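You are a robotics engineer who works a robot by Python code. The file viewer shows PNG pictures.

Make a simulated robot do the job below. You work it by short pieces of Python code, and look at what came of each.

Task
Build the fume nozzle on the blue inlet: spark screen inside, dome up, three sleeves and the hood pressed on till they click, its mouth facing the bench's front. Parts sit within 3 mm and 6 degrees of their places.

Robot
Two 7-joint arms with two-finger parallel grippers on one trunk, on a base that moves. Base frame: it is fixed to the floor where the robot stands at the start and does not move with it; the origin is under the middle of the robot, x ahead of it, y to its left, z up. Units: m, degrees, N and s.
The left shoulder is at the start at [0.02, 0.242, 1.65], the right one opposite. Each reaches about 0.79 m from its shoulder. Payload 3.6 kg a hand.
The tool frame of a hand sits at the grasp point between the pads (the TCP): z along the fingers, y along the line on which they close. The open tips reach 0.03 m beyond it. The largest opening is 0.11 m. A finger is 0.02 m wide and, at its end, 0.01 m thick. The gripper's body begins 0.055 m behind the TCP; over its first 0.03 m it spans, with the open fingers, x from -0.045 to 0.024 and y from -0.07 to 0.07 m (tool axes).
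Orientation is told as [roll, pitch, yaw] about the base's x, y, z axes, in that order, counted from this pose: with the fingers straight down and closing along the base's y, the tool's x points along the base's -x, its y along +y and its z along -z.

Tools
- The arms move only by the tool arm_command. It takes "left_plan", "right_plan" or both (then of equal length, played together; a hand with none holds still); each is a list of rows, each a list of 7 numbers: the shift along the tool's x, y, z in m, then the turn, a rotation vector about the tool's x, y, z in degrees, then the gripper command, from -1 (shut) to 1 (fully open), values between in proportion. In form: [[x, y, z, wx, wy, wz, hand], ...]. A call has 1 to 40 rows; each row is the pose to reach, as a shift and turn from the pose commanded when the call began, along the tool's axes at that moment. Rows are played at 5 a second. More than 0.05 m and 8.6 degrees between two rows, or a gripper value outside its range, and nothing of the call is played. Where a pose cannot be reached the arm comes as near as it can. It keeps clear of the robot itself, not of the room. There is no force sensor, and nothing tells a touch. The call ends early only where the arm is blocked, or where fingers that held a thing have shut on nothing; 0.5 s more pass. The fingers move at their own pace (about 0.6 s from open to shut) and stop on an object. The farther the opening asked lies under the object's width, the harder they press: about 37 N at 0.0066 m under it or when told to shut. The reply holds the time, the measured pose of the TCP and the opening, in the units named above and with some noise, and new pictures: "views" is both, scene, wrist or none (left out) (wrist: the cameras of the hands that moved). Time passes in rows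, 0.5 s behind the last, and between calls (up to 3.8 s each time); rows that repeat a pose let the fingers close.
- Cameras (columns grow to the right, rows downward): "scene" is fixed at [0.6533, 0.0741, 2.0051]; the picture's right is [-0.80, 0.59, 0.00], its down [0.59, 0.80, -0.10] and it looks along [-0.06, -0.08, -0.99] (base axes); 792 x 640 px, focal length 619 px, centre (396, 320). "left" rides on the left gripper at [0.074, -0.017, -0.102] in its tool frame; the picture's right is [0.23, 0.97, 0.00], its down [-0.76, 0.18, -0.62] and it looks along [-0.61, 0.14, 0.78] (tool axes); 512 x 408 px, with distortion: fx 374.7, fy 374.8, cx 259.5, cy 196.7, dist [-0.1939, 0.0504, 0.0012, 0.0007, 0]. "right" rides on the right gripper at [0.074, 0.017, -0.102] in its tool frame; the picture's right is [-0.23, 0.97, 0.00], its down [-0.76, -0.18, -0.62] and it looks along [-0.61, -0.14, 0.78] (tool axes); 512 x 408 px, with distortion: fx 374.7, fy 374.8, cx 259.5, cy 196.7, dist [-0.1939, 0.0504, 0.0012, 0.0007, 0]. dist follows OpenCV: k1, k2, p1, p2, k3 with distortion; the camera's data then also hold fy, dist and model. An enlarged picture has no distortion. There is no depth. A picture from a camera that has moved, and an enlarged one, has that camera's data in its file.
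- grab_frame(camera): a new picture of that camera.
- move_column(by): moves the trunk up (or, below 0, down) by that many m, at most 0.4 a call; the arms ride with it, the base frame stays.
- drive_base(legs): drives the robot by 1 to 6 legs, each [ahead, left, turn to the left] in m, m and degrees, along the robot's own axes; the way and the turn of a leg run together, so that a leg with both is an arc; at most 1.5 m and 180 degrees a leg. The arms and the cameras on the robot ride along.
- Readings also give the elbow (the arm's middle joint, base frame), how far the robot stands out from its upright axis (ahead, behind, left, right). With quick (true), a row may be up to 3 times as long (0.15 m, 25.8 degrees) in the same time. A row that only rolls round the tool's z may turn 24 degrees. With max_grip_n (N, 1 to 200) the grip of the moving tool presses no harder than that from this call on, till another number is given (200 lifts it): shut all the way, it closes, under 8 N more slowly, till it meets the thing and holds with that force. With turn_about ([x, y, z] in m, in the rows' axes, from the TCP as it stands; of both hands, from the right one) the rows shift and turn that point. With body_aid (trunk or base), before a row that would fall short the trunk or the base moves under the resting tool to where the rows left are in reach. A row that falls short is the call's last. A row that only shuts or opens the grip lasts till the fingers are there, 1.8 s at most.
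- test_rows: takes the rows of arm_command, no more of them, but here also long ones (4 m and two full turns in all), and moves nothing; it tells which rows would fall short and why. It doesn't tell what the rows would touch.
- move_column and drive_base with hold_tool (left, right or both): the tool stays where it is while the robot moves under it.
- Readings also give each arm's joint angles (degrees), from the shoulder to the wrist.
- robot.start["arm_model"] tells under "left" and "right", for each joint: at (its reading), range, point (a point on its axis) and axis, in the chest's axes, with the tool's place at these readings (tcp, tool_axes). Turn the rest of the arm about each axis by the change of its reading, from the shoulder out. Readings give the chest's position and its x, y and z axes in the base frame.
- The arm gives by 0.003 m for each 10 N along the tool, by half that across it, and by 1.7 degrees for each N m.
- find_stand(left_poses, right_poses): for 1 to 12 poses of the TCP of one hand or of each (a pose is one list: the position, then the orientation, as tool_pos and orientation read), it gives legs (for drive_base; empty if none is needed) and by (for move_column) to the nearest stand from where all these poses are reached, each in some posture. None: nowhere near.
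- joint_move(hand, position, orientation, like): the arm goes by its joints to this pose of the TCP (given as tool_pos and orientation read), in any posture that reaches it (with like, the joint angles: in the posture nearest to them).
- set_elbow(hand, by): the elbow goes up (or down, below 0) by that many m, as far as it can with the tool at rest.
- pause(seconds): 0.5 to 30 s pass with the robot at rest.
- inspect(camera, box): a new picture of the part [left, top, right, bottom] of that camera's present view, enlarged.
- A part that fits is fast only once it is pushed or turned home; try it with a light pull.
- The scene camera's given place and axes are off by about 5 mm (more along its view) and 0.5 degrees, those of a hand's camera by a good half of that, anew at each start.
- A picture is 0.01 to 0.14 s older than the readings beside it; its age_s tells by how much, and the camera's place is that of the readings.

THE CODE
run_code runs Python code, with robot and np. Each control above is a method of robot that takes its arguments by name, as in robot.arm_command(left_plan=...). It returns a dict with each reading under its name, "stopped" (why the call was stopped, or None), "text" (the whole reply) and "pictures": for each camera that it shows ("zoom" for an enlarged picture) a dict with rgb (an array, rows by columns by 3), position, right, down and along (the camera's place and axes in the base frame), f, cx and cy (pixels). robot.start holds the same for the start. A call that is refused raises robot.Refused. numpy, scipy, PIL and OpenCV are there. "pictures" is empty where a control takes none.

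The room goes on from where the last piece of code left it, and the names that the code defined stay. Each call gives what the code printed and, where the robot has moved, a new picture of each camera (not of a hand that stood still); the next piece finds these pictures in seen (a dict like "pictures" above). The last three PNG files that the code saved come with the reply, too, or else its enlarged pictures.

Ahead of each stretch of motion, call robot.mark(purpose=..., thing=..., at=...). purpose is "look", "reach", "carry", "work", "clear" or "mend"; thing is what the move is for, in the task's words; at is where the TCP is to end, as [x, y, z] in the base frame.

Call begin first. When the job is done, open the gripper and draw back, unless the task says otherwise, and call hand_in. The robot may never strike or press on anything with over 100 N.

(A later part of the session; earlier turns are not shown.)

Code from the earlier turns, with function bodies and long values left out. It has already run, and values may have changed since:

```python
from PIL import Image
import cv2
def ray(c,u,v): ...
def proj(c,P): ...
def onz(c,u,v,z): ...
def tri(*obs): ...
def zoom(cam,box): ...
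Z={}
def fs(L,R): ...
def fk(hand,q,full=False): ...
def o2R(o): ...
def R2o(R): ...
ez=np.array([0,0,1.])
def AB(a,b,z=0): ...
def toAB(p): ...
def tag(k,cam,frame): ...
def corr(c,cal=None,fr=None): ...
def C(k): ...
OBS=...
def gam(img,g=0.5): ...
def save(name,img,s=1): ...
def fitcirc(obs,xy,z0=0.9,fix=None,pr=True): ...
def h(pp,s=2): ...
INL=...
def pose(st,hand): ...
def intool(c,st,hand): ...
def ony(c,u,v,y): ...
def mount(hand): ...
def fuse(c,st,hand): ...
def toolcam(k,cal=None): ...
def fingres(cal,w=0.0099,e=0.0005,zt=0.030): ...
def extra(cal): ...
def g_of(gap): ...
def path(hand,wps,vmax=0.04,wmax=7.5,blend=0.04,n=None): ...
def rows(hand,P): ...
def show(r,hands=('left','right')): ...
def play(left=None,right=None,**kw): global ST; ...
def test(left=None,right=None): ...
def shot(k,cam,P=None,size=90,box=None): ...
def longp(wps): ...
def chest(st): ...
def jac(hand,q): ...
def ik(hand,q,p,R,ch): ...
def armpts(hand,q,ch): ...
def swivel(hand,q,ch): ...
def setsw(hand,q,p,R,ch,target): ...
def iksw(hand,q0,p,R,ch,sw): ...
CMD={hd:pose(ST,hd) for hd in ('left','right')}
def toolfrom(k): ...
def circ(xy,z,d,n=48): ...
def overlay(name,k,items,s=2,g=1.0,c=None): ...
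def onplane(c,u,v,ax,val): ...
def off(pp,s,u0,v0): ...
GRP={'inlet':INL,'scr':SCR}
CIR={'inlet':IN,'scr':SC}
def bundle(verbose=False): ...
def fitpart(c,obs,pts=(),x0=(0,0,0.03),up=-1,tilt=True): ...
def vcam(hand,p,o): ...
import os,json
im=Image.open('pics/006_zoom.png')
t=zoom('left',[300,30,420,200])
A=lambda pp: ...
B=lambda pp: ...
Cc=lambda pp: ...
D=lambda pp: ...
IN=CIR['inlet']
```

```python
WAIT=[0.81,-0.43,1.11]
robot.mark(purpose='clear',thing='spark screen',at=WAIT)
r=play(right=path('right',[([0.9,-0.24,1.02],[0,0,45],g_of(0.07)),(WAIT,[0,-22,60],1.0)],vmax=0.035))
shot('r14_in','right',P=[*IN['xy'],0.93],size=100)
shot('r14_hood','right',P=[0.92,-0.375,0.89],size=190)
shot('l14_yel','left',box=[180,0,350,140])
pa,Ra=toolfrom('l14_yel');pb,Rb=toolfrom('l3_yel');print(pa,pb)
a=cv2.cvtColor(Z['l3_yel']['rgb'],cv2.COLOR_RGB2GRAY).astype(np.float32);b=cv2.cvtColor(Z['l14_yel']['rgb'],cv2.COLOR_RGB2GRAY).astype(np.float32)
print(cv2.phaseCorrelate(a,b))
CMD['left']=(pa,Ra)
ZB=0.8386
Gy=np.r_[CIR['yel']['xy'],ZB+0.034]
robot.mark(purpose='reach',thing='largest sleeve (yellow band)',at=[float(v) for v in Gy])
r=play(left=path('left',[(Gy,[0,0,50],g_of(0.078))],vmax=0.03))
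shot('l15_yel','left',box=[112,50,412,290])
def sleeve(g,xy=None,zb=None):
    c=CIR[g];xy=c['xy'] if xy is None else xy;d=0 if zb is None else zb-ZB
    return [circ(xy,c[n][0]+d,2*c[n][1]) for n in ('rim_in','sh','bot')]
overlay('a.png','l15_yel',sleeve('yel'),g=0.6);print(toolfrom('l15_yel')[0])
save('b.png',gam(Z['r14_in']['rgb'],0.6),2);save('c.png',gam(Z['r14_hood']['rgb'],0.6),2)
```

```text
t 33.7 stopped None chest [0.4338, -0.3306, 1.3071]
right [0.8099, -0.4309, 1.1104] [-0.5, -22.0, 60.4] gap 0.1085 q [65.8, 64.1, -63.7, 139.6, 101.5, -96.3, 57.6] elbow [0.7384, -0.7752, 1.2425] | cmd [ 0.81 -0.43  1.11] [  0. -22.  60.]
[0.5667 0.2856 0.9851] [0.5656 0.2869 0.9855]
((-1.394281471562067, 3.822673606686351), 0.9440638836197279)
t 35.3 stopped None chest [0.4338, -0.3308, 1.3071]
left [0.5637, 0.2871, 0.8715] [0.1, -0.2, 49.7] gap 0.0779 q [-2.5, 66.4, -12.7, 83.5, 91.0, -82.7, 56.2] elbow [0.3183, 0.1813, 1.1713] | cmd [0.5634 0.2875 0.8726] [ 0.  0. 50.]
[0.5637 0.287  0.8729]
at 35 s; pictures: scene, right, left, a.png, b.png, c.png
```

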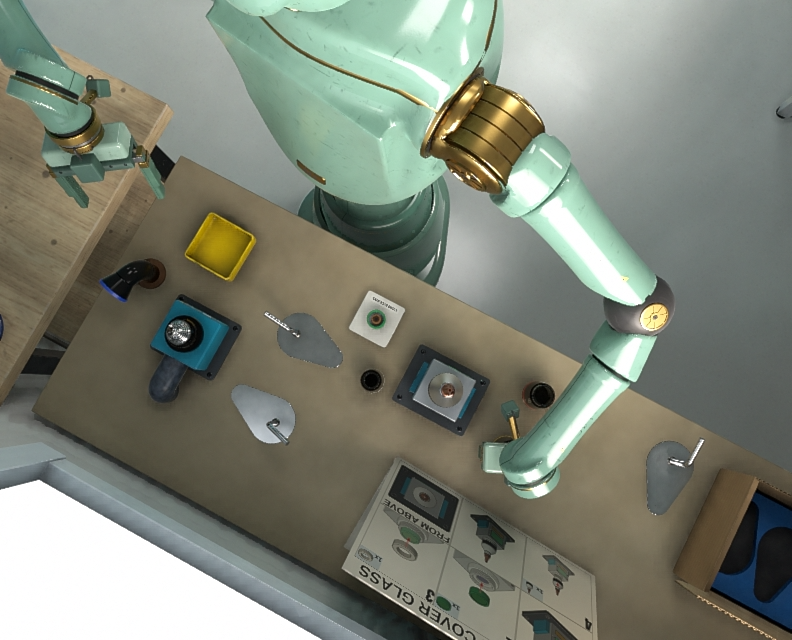

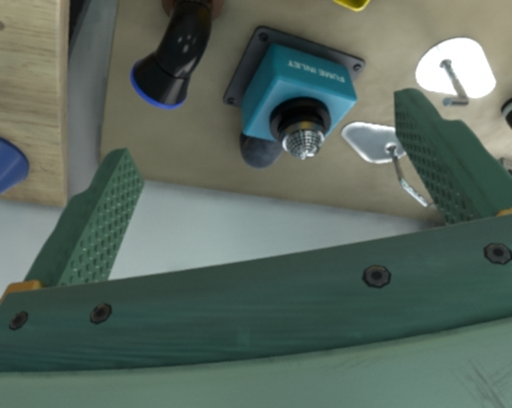

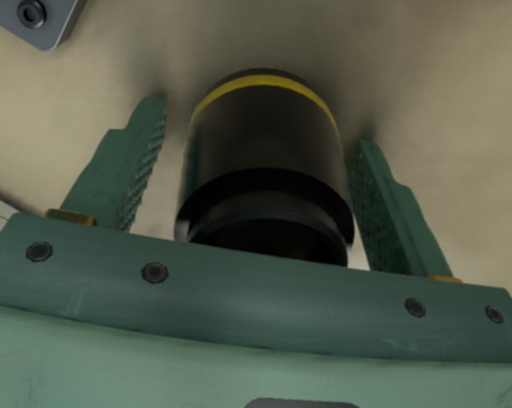

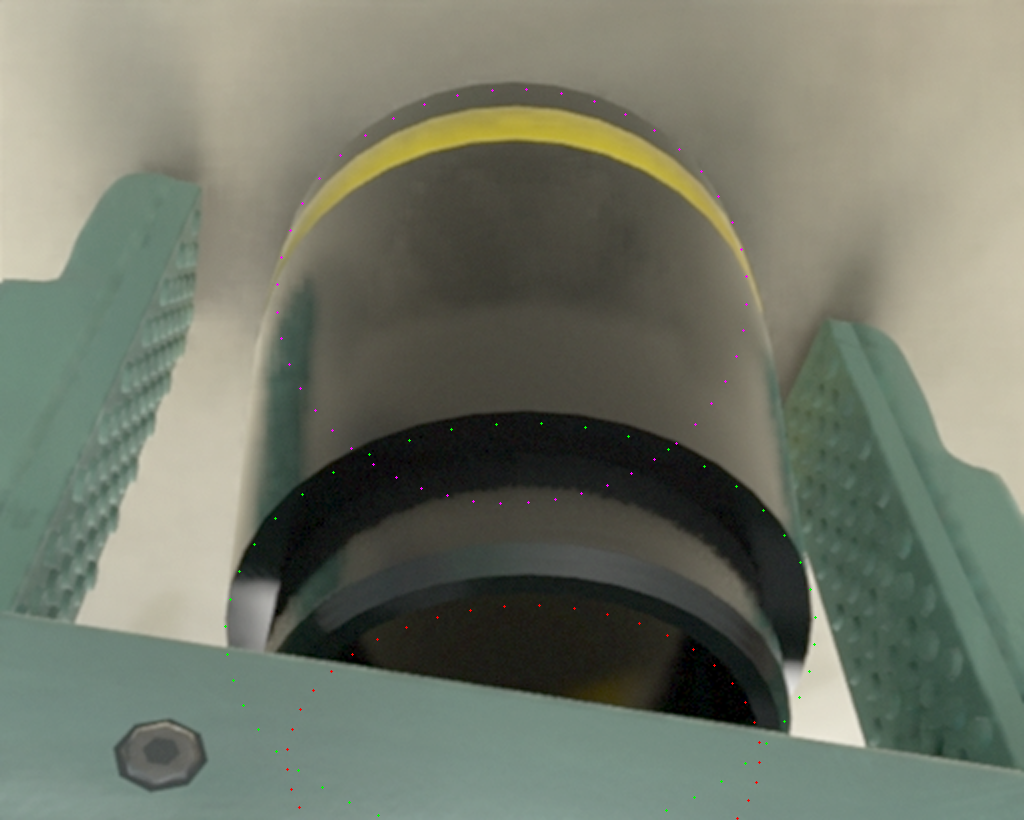

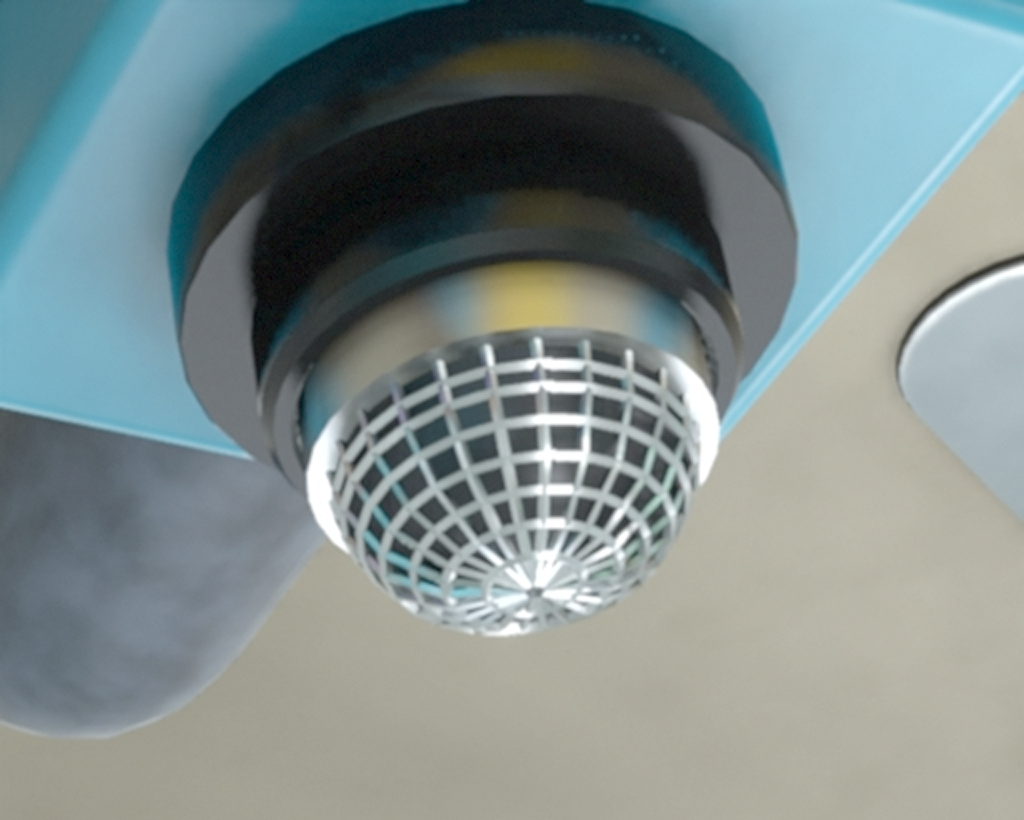

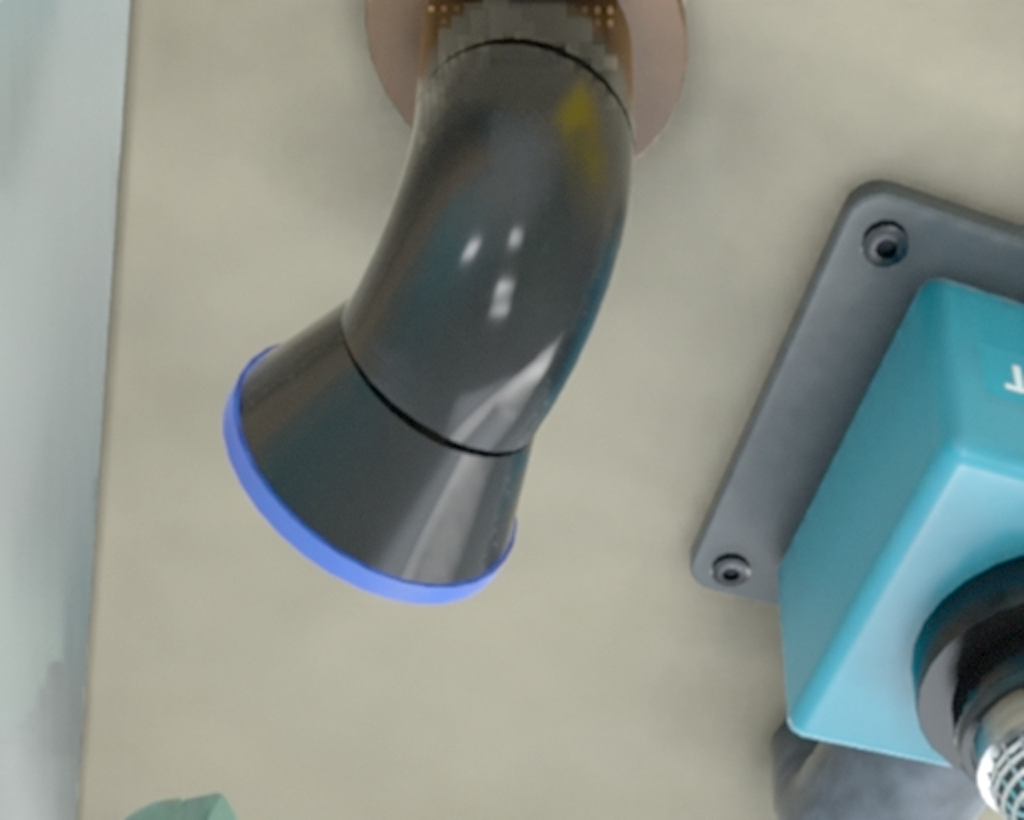

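```python
GRP['yel']['sh'].append(('l15_yel',h([(228,620),(262,520),(370,443),(530,411),(690,448),(785,525),(812,620)])))
GRP['yel']['bot'].append(('l15_yel',h([(515,82),(400,110),(625,108),(345,150)])))
OBS['ib1'].append(('r14_hood',*h([(885,245)])[0]))
shot('l15_b','left',box=[0,0,80,64]);save('c.png',Z['l15_b']['rgb'])
p,R=CMD['left'];BL=[112,50,412,290]
r=play(left=[(p,R,-1.0)],max_grip_n=35)
shot('l16_yel','left',box=BL)
robot.mark(purpose='carry',thing='largest sleeve (yellow band)',at=[0.9014,-0.2386,0.962])
r=play(left=[(p+ez*d,R,-1.0) for d in (0.004,0.012,0.02)])
shot('l17_yel','left',box=BL)
save('a.png',gam(Z['l16_yel']['rgb'],0.6),2);save('b.png',gam(Z['l17_yel']['rgb'],0.6),2)
```

```text
t 36.3 stopped None chest [0.4338, -0.3307, 1.3071]
left [0.5625, 0.2885, 0.8729] [0.1, -0.1, 49.7] gap 0.0588 q [-2.6, 66.5, -12.6, 83.5, 91.1, -82.6, 56.1] elbow [0.318, 0.1798, 1.1709] | cmd [0.5634 0.2875 0.8726] [ 0.  0. 50.]
t 37.3 stopped None chest [0.4337, -0.3308, 1.3071]
left [0.5608, 0.2874, 0.8925] [0.1, -0.2, 49.7] gap 0.0588 q [-5.6, 70.3, -10.8, 86.7, 94.0, -82.5, 57.6] elbow [0.3113, 0.1851, 1.1947] | cmd [0.5634 0.2875 0.8926] [ 0.  0. 50.]
at 37 s; pictures: scene, left, c.png, a.png, b.png
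```

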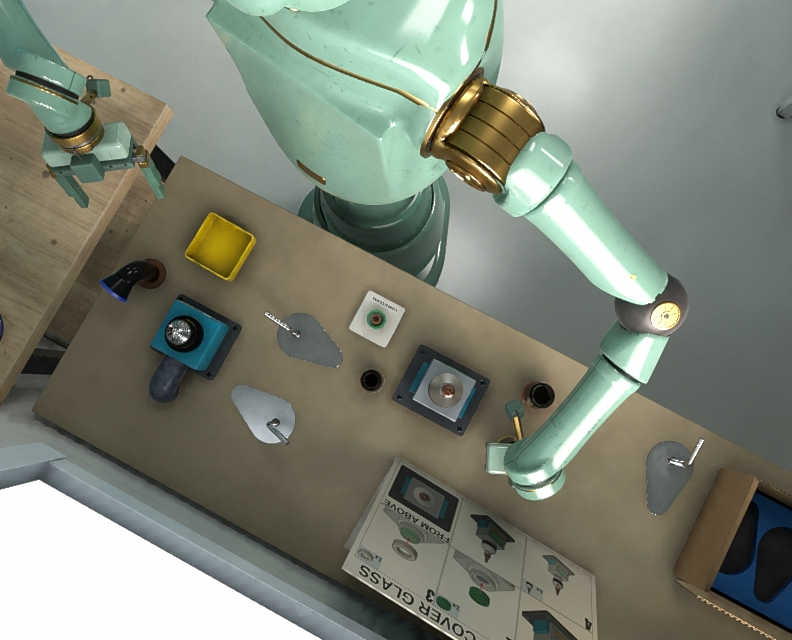

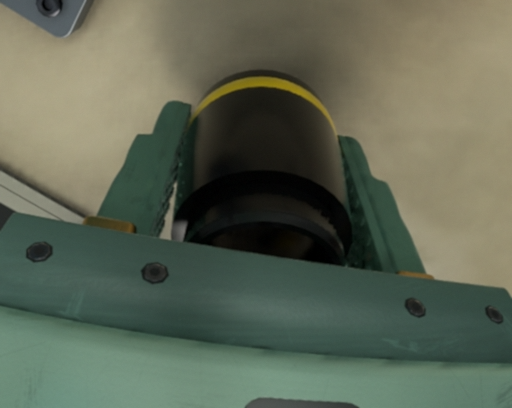

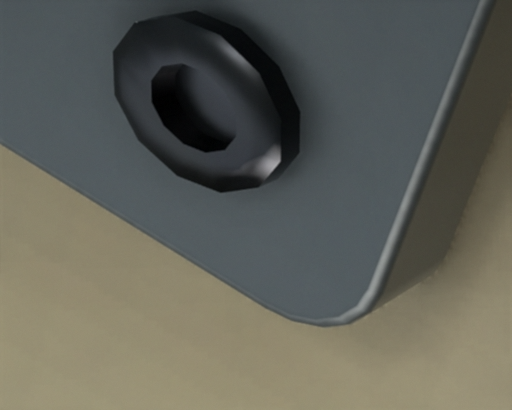

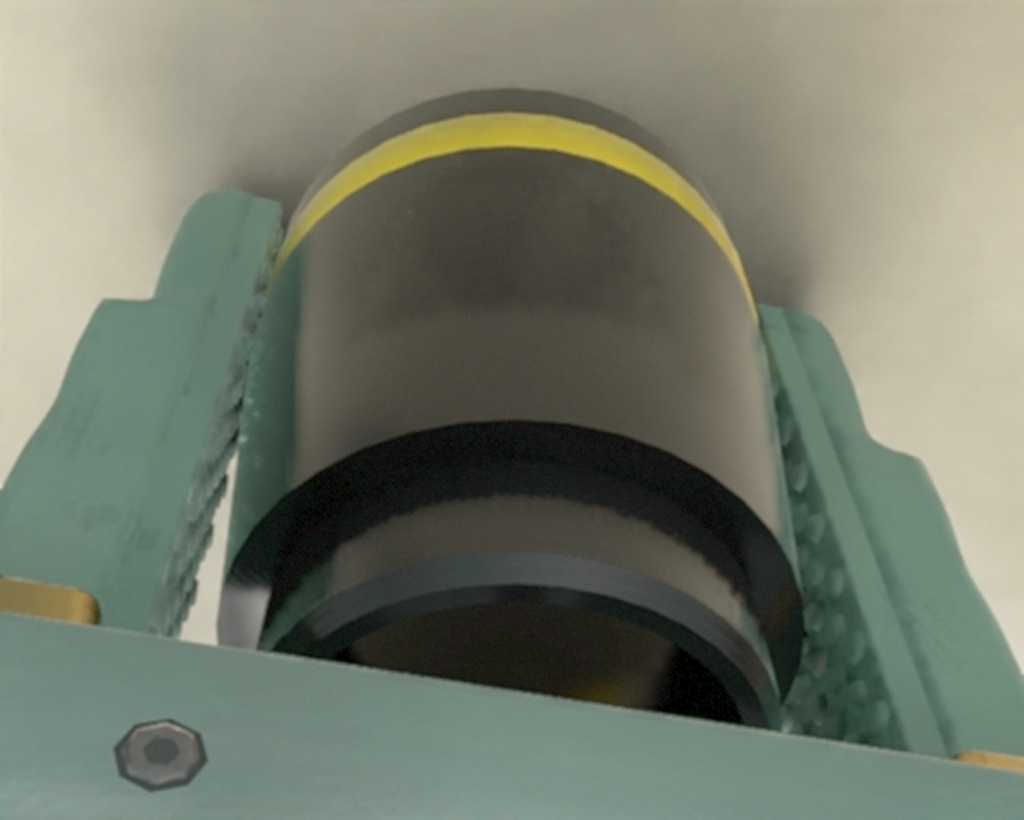

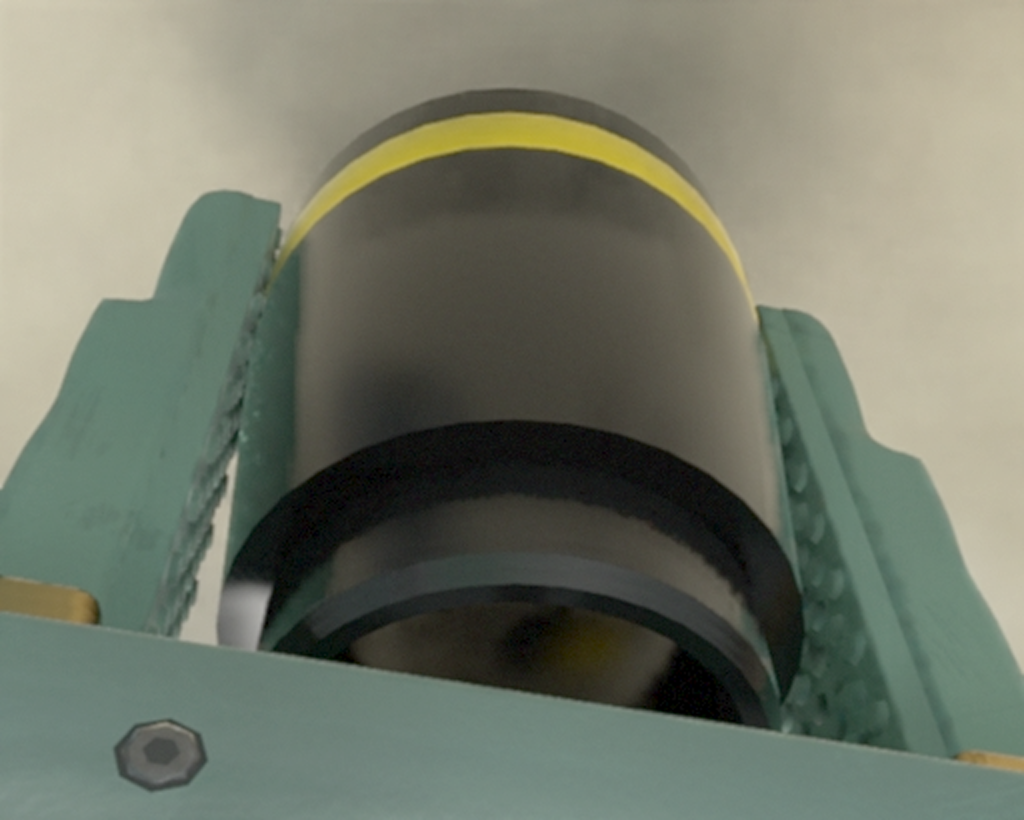

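```python
OBS['lb3'].append(('l15_b',196,105))
bundle();IN=CIR['inlet'];ix,iy=IN['xy']
def inhand(k,g,sh,bot,zb):
    c=CIR[g];return fitpart(toolcam(k),[(c['sh'][0]-ZB,c['sh'][1],sh),(c['bot'][0]-ZB,c['bot'][1],bot)],x0=(0,0,zb),tilt=False)
ysh=h([(218,620),(255,527),(360,453),(515,420),(680,458),(775,533),(803,620)]);ybot=h([(510,88),(395,116),(620,114),(338,158)])
xy_=inhand('l17_yel','yel',ysh,ybot,0.034);print(toolfrom('l15_yel')[0],toolfrom('l16_yel')[0],toolfrom('l17_yel')[0])
P=path('left',[([0.565,0.285,1.15],[0,0,48]),([0.72,0.04,1.15],[0,0,35]),([ix,iy,1.06],[0,0,20]),([ix,iy,0.974],[0,0,20])],blend=0.06,vmax=0.035)
test(left=P)
r=play(left=P)
shot('l18_in','left',box=[152,10,372,186]);shot('r18_in','right',P=[ix,iy,0.93],size=100)
inl=lambda:[circ(IN['xy'],*(IN[n]*[1,2])) for n in ('rim_in','flange_top','flange_bot')]
overlay('a.png','l18_in',inl(),g=0.5);overlay('b.png','r18_in',inl(),g=0.5);print(toolfrom('l18_in')[0])
```

```text
cost 122.7 521
scene [  0.1  -4.4 -16.5] [ 0.3  -0.15  0.63] sd [2.6 3.1 1.1] [0.15 0.13 0.05]
left [-1.5  0.3 -3.6] [-0.12  0.34  0.14] sd [0.2 0.5 0.9] [0.08 0.07 0.05]
right [ 0.   0.2 -0.1] [ 0.08 -0.02 -0.02] sd [0.2 0.4 0.9] [0.07 0.06 0.05]
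inlet [ 0.9015 -0.2387] [0.5 0.4] {'rim_in': (0.9277, 45.1), 'ledge_in': (0.9205, 31.6), 'flange_top': (0.915, 66.9), 'flange_bot': (0.9022, 67.4)}
scr [ 0.6396 -0.1852] [0.4 0.4] {'top': (0.8558, 43.6), 'bot': (0.8388, 43.6)}
yel [0.5635 0.2876] [0.4 0.5] {'rim_in': (0.9148, 38.4), 'sh': (0.9018, 52.6), 'bot': (0.8413, 60.3)}
red [0.4523 0.2398] [0.4 0.5] {'rim_in': (0.906, 31.2), 'sh': (0.8935, 45.4), 'bot': (0.8377, 51.4)}
wh [0.683 0.031] [0.4 0.4] {'rim_in': (0.8978, 24.6), 'sh': (0.8856, 38.7), 'bot': (0.8384, 44.7)}
part [-0.0007 -0.      0.034 ] tilt [-0. -0.] rms 0.15
[0.5638 0.2873 0.8732] [0.5629 0.2882 0.8735] [0.5605 0.2884 0.8927]
29 every row is in reach
t 45.2 stopped None chest [0.4341, -0.331, 1.3067]
left [0.8988, -0.2395, 0.9726] [0.1, 0.0, 19.8] gap 0.0588 q [66.4, -4.6, -71.6, 57.7, 92.7, -111.5, 97.3] elbow [0.6659, -0.0669, 1.1714] | cmd [ 0.9015 -0.2387  0.974 ] [ 0.  0. 20.]
[ 0.8995 -0.2388  0.9734]
at 45 s; pictures: scene, left, a.png, b.png
```

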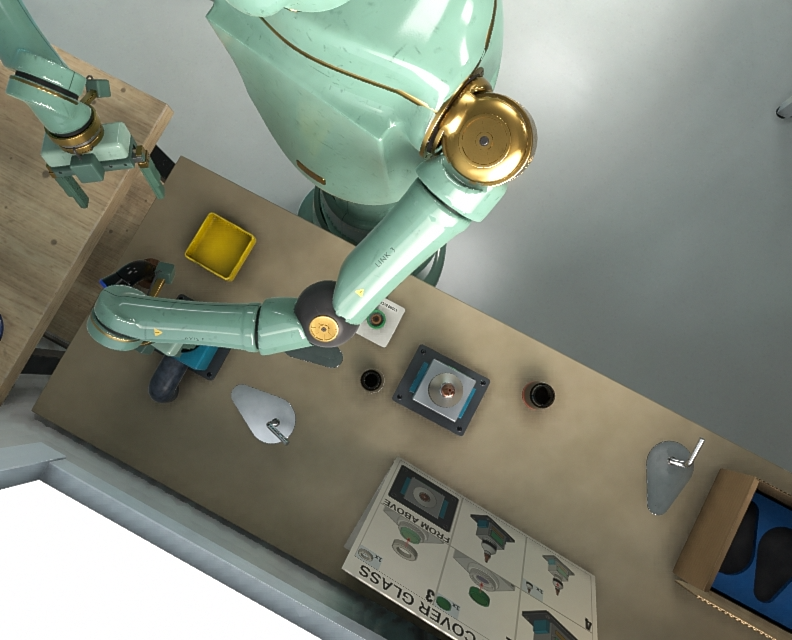

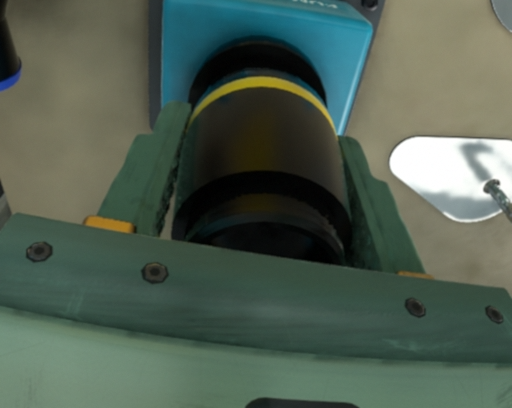

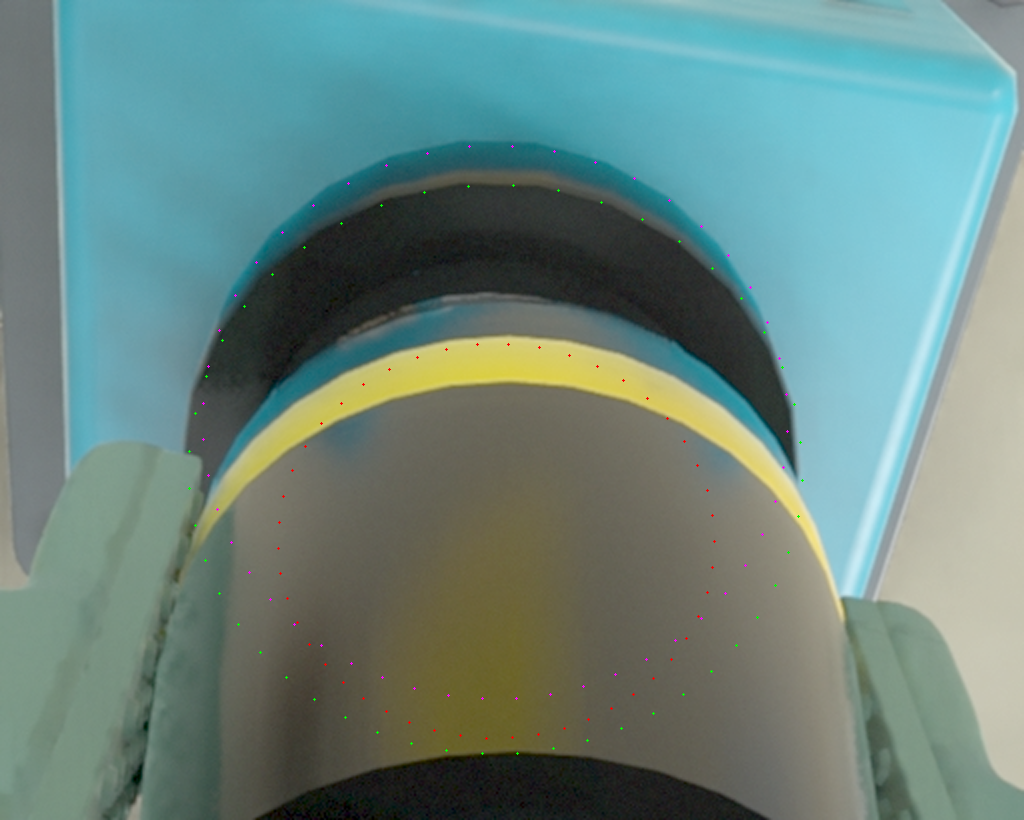

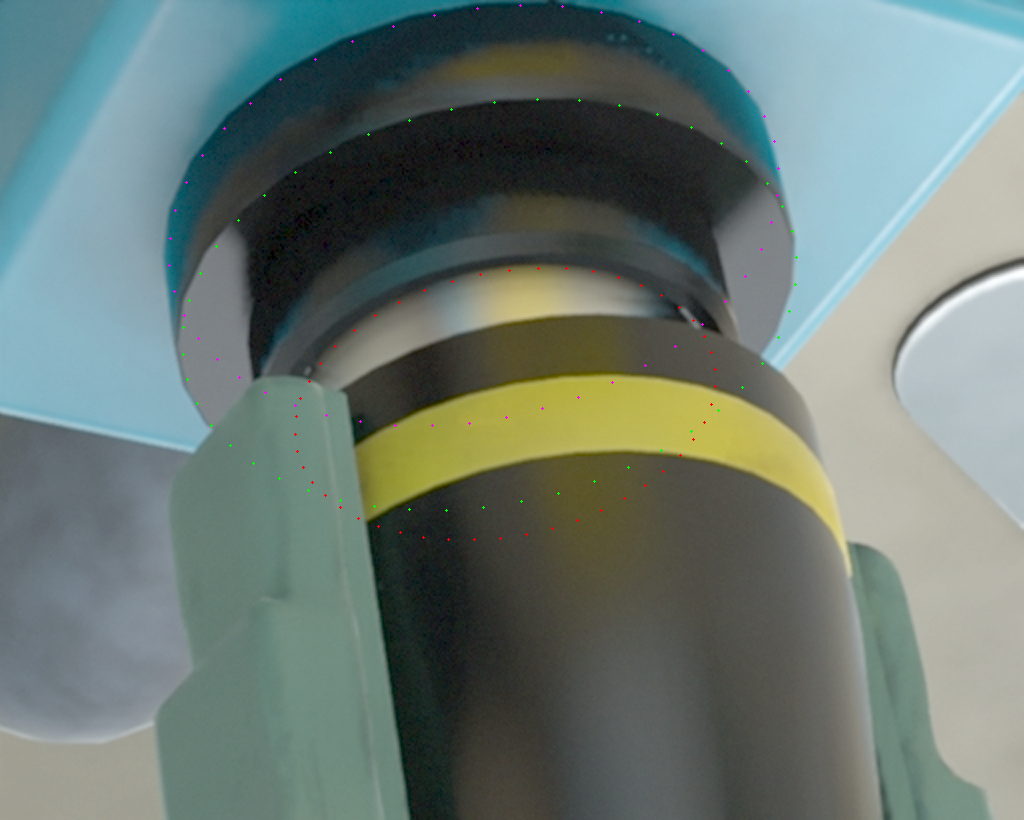

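```python
INL['flange_top']+=[('l18_in',h([(186,440),(200,372),(280,258),(390,200),(500,183),(610,203),(705,260),(780,370),(797,440)])),('r18_in',h([(179,330),(200,262),(300,168),(420,116),(540,99),(660,116),(750,162),(795,245),(778,335),(190,395)]))]
INL['flange_bot']+=[('l18_in',h([(500,141),(390,158),(285,225),(610,160),(705,228)])),('r18_in',h([(165,250),(200,150),(290,68),(420,14),(620,12),(710,52),(765,125)]))]
GRP['held']={'b0':[('l18_in',h([(515,336),(400,353),(300,405),(230,478),(630,356),(730,412),(800,490)])),('r18_in',h([(356,447),(450,401),(600,374),(720,393),(800,440)]))],
 'b1':[('l18_in',h([(515,382),(400,397),(300,445),(630,401),(730,452)])),('r18_in',h([(367,522),(460,478),(620,451),(740,471),(815,520)]))]}
CIR['held']=fitcirc(GRP['held'],IN['xy'],0.945)
bundle();IN=CIR['inlet'];p,R=toolfrom('l18_in');print(p,R2o(R),p+R@xy_[:3])
overlay('a.png','l18_in',[circ(CIR['held']['xy'],*(CIR['held'][n]*[1,2])) for n in ('b0','b1')]+inl()[1:],g=0.5)
```

```text
xy [ 0.8999 -0.2387] rms mm 0.18 {'b0': (0.9489, 'dia', 59.6), 'b1': (0.9581, 'dia', 59.2)}
cost 131.6 586
scene [  0.3  -4.3 -16.5] [ 0.3  -0.16  0.64] sd [2.6 3.1 1.1] [0.15 0.13 0.05]
left [-1.5  0.3 -3.5] [-0.1   0.34  0.14] sd [0.2 0.5 0.8] [0.08 0.07 0.05]
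right [0.  0.1 0. ] [ 0.09 -0.04 -0.02] sd [0.2 0.4 0.8] [0.07 0.06 0.04]
inlet [ 0.9016 -0.2388] [0.4 0.4] {'rim_in': (0.9275, 45.1), 'ledge_in': (0.9203, 31.6), 'flange_top': (0.915, 66.9), 'flange_bot': (0.9019, 67.4)}
scr [ 0.6396 -0.1852] [0.4 0.3] {'top': (0.8557, 43.6), 'bot': (0.8386, 43.6)}
yel [0.5635 0.2877] [0.4 0.5] {'rim_in': (0.9147, 38.4), 'sh': (0.9017, 52.6), 'bot': (0.8412, 60.3)}
red [0.4523 0.2398] [0.4 0.5] {'rim_in': (0.9058, 31.2), 'sh': (0.8933, 45.4), 'bot': (0.8375, 51.4)}
wh [0.683 0.031] [0.4 0.4] {'rim_in': (0.8976, 24.6), 'sh': (0.8854, 38.8), 'bot': (0.8381, 44.7)}
held [ 0.9001 -0.2381] [0.5 0.4] {'b0': (0.9485, 59.7), 'b1': (0.9577, 59.3)}
[ 0.8996 -0.2385  0.9735] [ 0.0449  0.0747 19.8664] [ 0.9002 -0.2384  0.9396]
at 45 s; pictures: a.png
```

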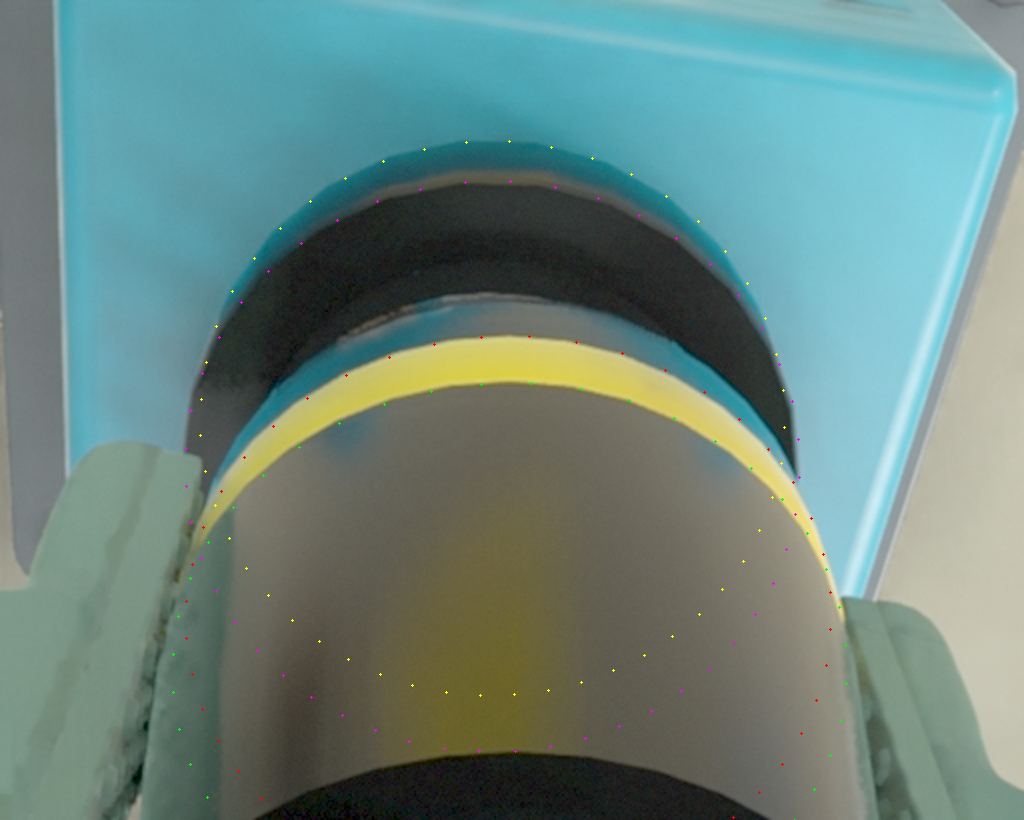

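```python
CMD['left']=toolfrom('l18_in');p,R=CMD['left']
txy=p[:2]+IN['xy']-CIR['held']['xy'];del GRP['held']
r=play(left=[(np.r_[txy,z],R,-1.0) for z in (0.970,0.965,0.961,0.957,0.954,0.952)])
RB=[252,88,352,168]
shot('l19_in','left',box=[152,10,372,186]);shot('r19_in','right',box=RB)
overlay('a.png','l19_in',inl()[1:],g=0.5);overlay('b.png','r19_in',inl()[1:]+[circ(IN['xy'],0.915,0.0594)],g=0.5);print(toolfrom('l19_in')[0])
```

```text
t 46.6 stopped None chest [0.4342, -0.3307, 1.3067]
left [0.9009, -0.2402, 0.9506] [0.2, -0.1, 19.8] gap 0.0588 q [64.7, -6.1, -72.2, 53.9, 89.1, -107.4, 93.6] elbow [0.6629, -0.0739, 1.165] | cmd [ 0.9011 -0.2392  0.952 ] [ 0.04  0.07 19.87]
[ 0.9006 -0.2399  0.9507]
at 47 s; pictures: scene, left, a.png, b.png
```

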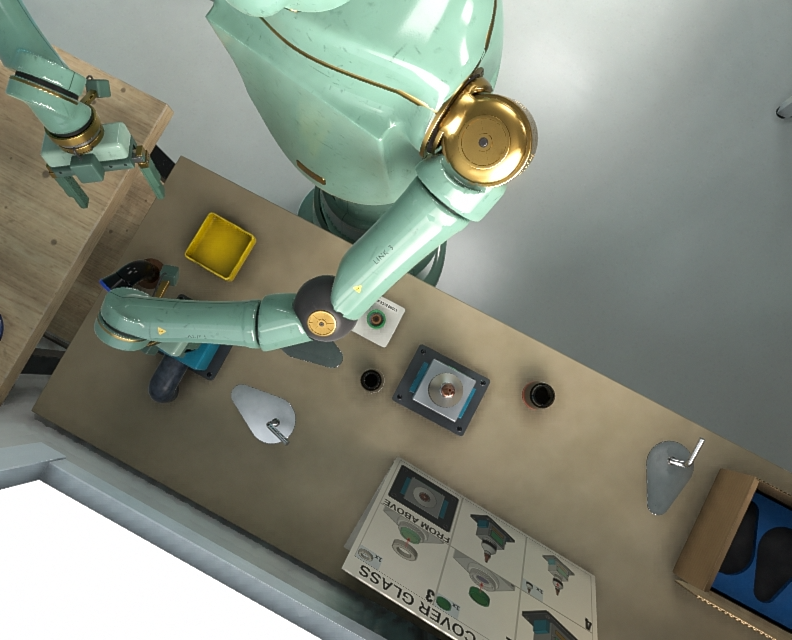

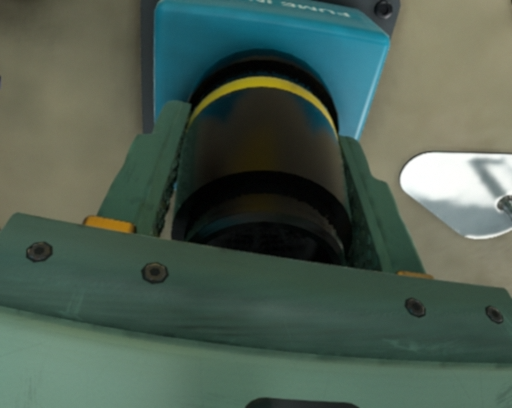

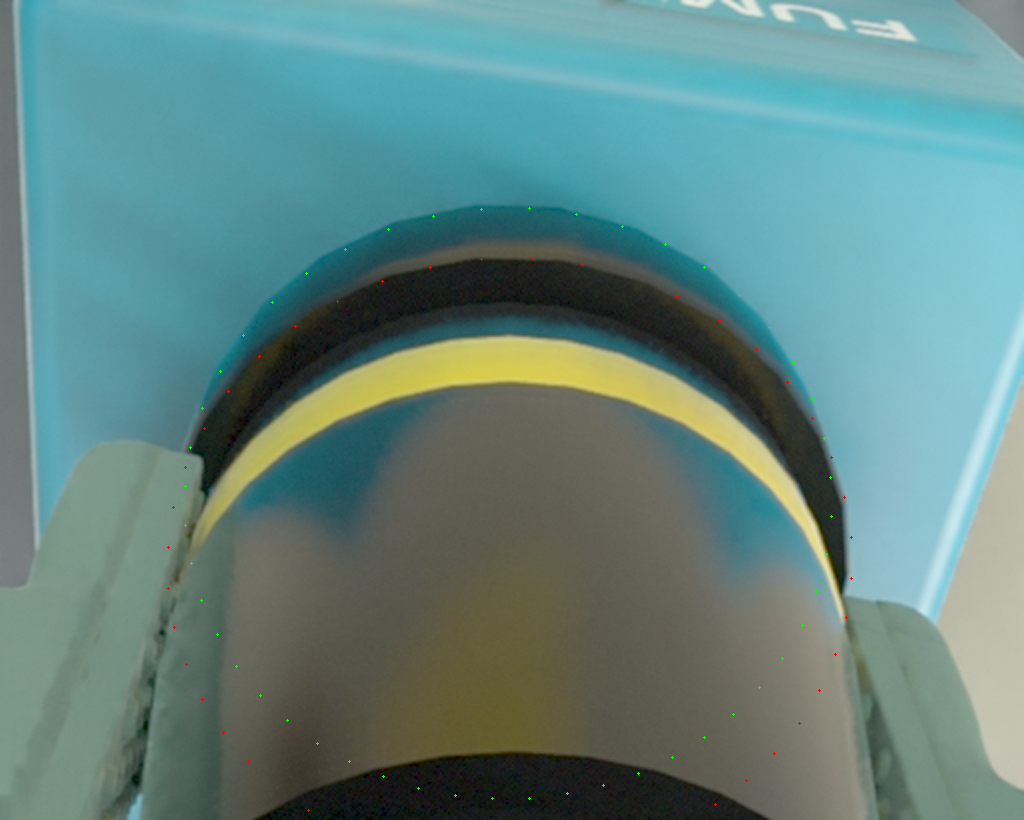

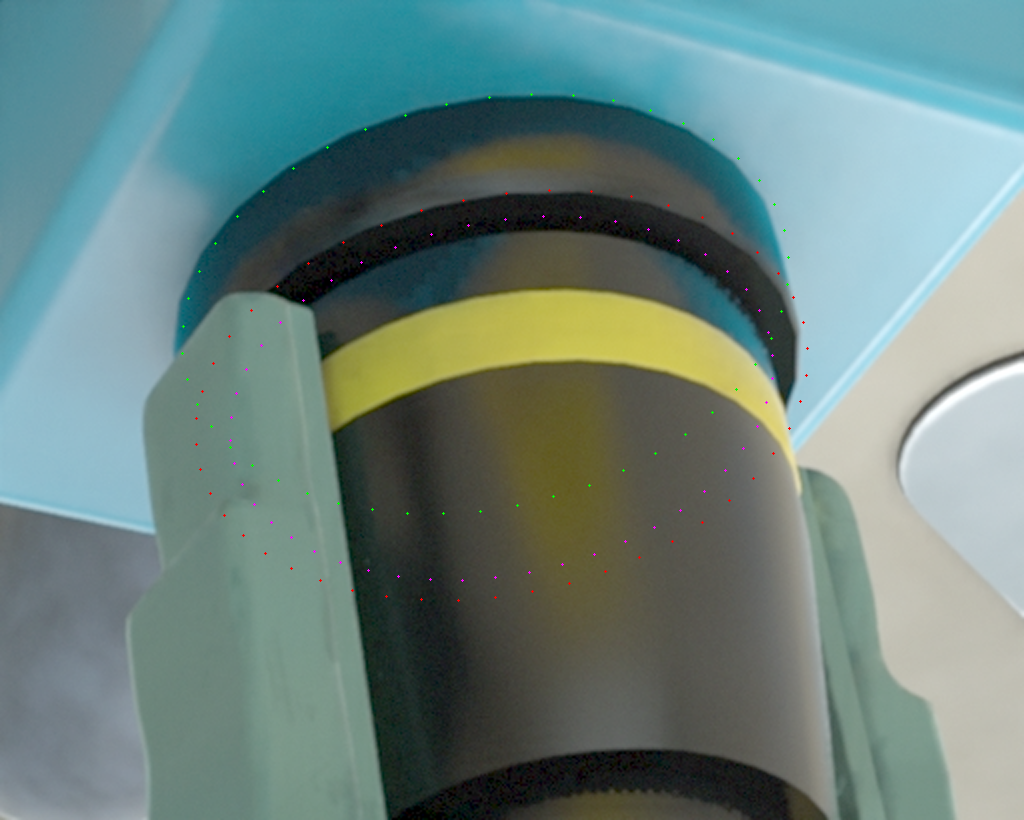

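```python
p,R=CMD['left']
robot.mark(purpose='work',thing='largest sleeve (yellow band)',at=[float(p[0]),float(p[1]),0.949])
r=play(left=[(np.r_[p[:2],z],R,-1.0) for z in (0.9495,0.947,0.9445,0.942,0.940)])
shot('l20_in','left',box=[152,10,372,186]);shot('r20_in','right',box=RB)
overlay('a.png','l20_in',inl()[1:],g=0.5);overlay('b.png','r20_in',inl()[1:]+[circ(IN['xy'],0.915,0.0594)],g=0.5,c=C('r19_in'));print(toolfrom('l20_in')[0])
```

```text
t 47.8 stopped None chest [0.4314, -0.3323, 1.3065]
left [0.9012, -0.2395, 0.948] [0.1, -0.1, 19.8] gap 0.0588 q [64.5, -6.6, -72.0, 52.5, 88.4, -106.4, 92.3] elbow [0.6619, -0.0763, 1.1657] | cmd [ 0.9011 -0.2392  0.94  ] [ 0.04  0.07 19.87]
[ 0.9014 -0.2387  0.9481]
at 48 s; pictures: scene, a.png, b.png
```

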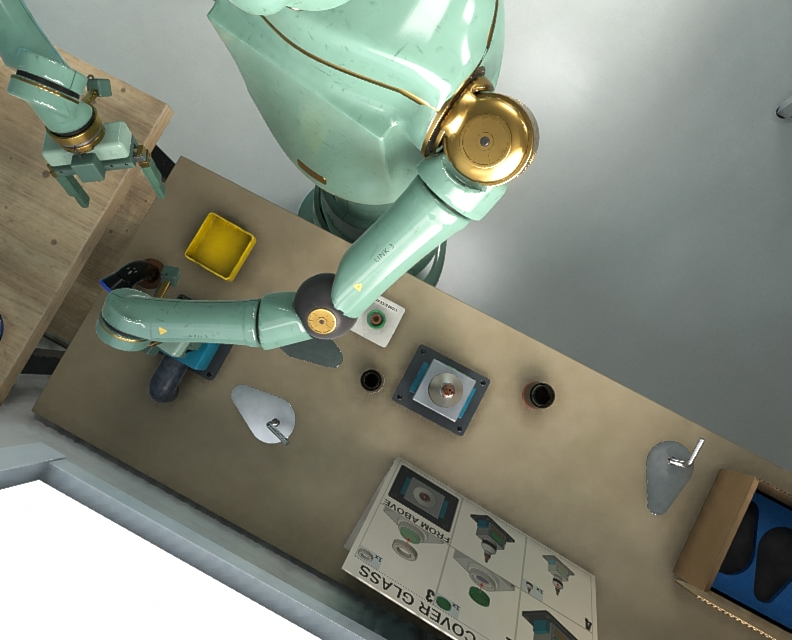

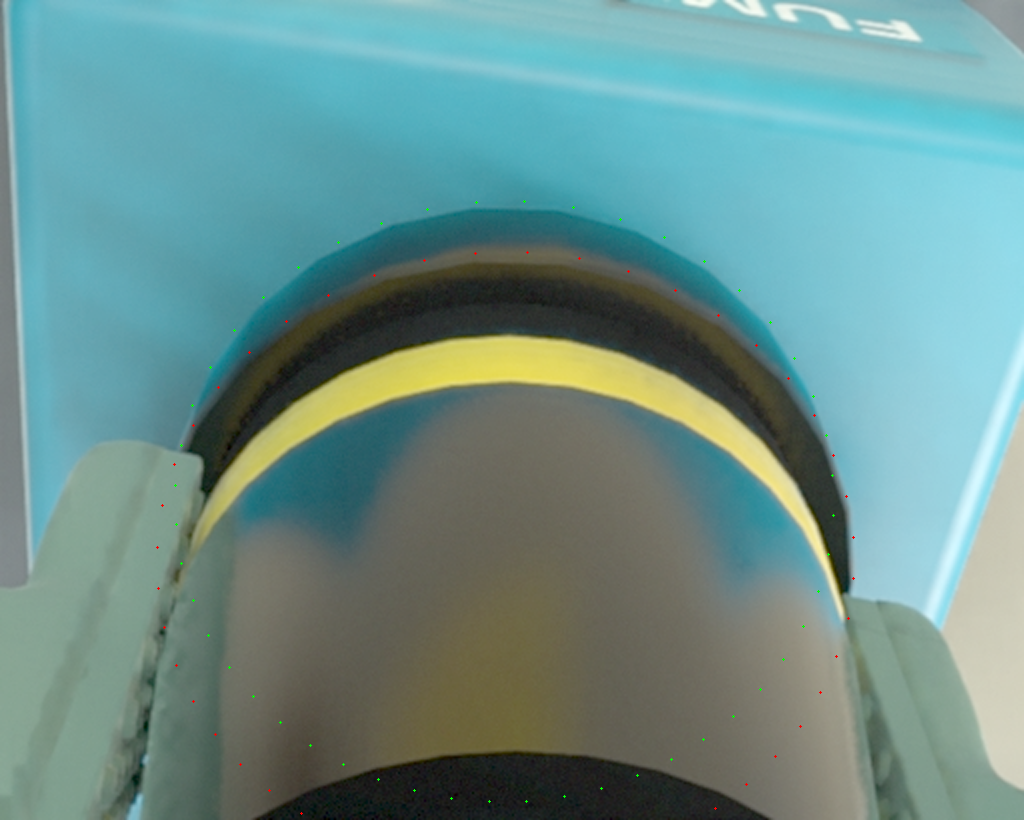

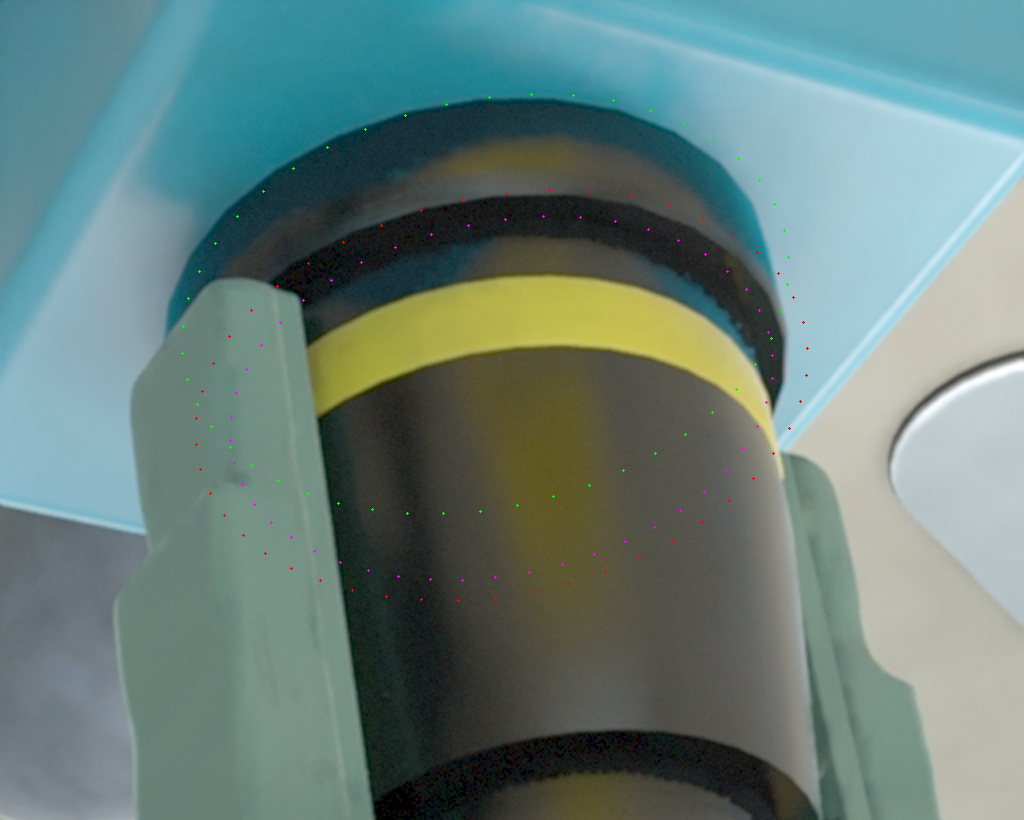

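```python
p,R=CMD['left']
r=play(left=[(np.r_[p[:2],z],R,-1.0) for z in (0.945,0.950,0.953)])
shot('r21_in','right',box=RB)
overlay('b.png','r21_in',[circ(IN['xy'],0.915,0.0594)],g=0.5,c=C('r19_in'))
```

```text
t 48.7 stopped None chest [0.434, -0.3325, 1.3065]
left [0.9013, -0.2395, 0.948] [0.0, 0.0, 19.8] gap 0.0588 q [64.4, -5.9, -72.0, 54.0, 88.7, -107.1, 93.3] elbow [0.6637, -0.0753, 1.1634] | cmd [ 0.9011 -0.2392  0.953 ] [ 0.04  0.07 19.87]
at 49 s; pictures: scene, b.png
```

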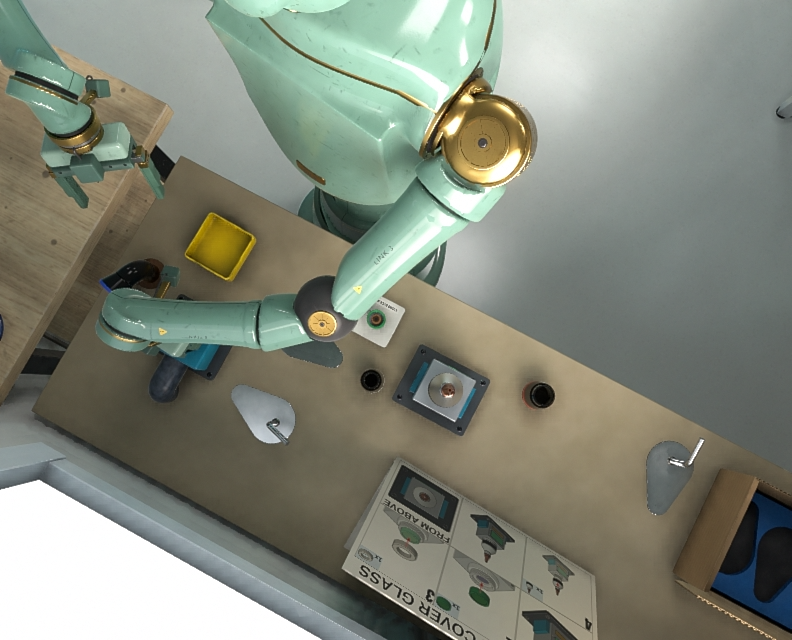

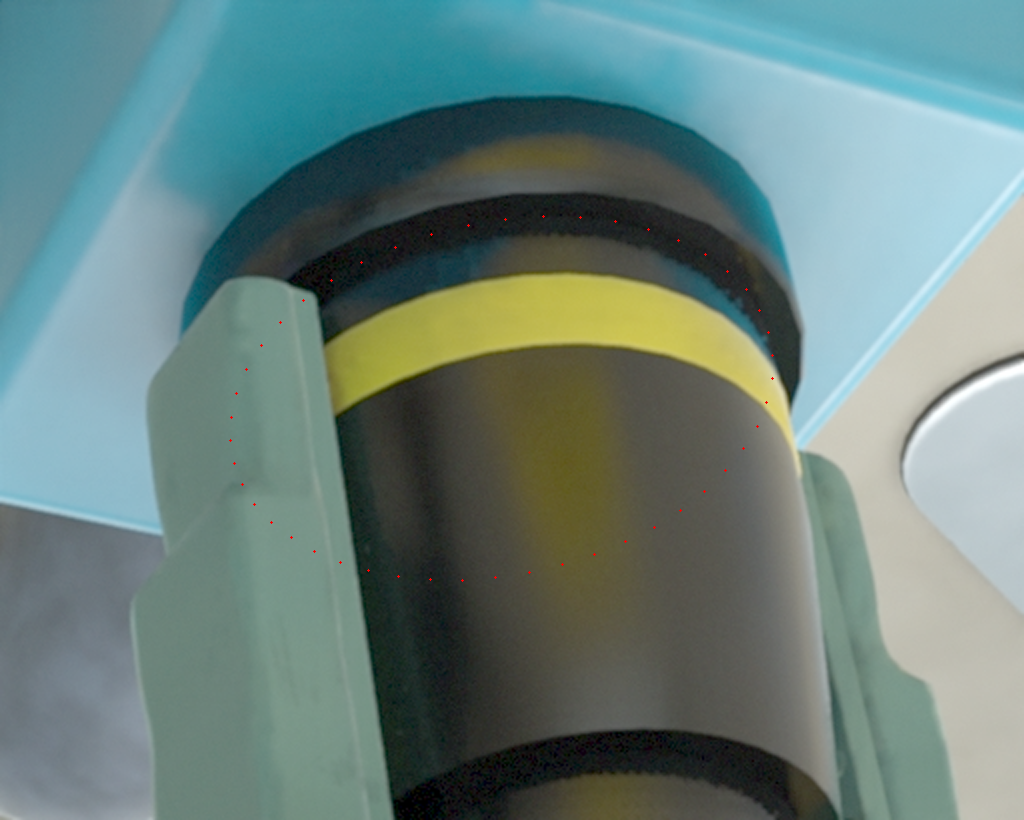

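```python
p,R=CMD['left']
robot.mark(purpose='clear',thing='largest sleeve (yellow band)',at=[float(p[0]),float(p[1]),1.05])
r=play(left=[(np.r_[p[:2],0.951],R,g_of(0.078))]+[(np.r_[p[:2],z],R,g_of(0.078)) for z in (0.962,0.985,1.015,1.04,1.055)])
shot('l22_y','left',P=[ix,iy,0.98],size=200);shot('r22_y','right',P=[ix,iy,0.965],size=140)
CMD['left']=toolfrom('l22_y')
rx,ry=CIR['red']['xy'];Gr=[rx,ry,ZB+0.0345]
robot.mark(purpose='reach',thing='middle sleeve (red band)',at=[float(v) for v in Gr])
P=path('left',[([0.78,-0.11,1.14],[0,0,28]),([rx,ry,1.14],[0,0,50],g_of(0.072)),(Gr,[0,0,50])],blend=0.06,vmax=0.04)
test(left=P);r=play(left=P)
shot('l23_red','left',box=BL)
overlay('a.png','l22_y',sleeve('yel',IN['xy'],0.914),g=0.5);overlay('b.png','r22_y',sleeve('yel',IN['xy'],0.914),g=0.5)
overlay('c.png','l23_red',sleeve('red'),g=0.6);print(toolfrom('l23_red')[0])
```

```text
t 50.3 stopped None chest [0.4335, -0.3319, 1.3063]
left [0.8998, -0.2379, 1.0529] [0.0, 0.0, 19.8] gap 0.0781 q [73.6, -2.9, -69.6, 64.6, 105.5, -123.5, 108.0] elbow [0.6779, -0.0525, 1.2099] | cmd [ 0.9011 -0.2392  1.055 ] [ 0.04  0.07 19.87]
25 every row is in reach
t 55.8 stopped None chest [0.4331, -0.3317, 1.3065]
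left [0.4527, 0.2372, 0.8737] [0.1, 0.0, 50.3] gap 0.0722 q [76.0, 96.8, -125.4, 104.0, 86.8, -44.8, 59.2] elbow [0.2773, 0.1997, 1.294] | cmd [0.4523 0.2398 0.8731] [ 0.  0. 50.]
[0.4519 0.2374 0.874 ]
at 56 s; pictures: scene, left, a.png, b.png, c.png
```

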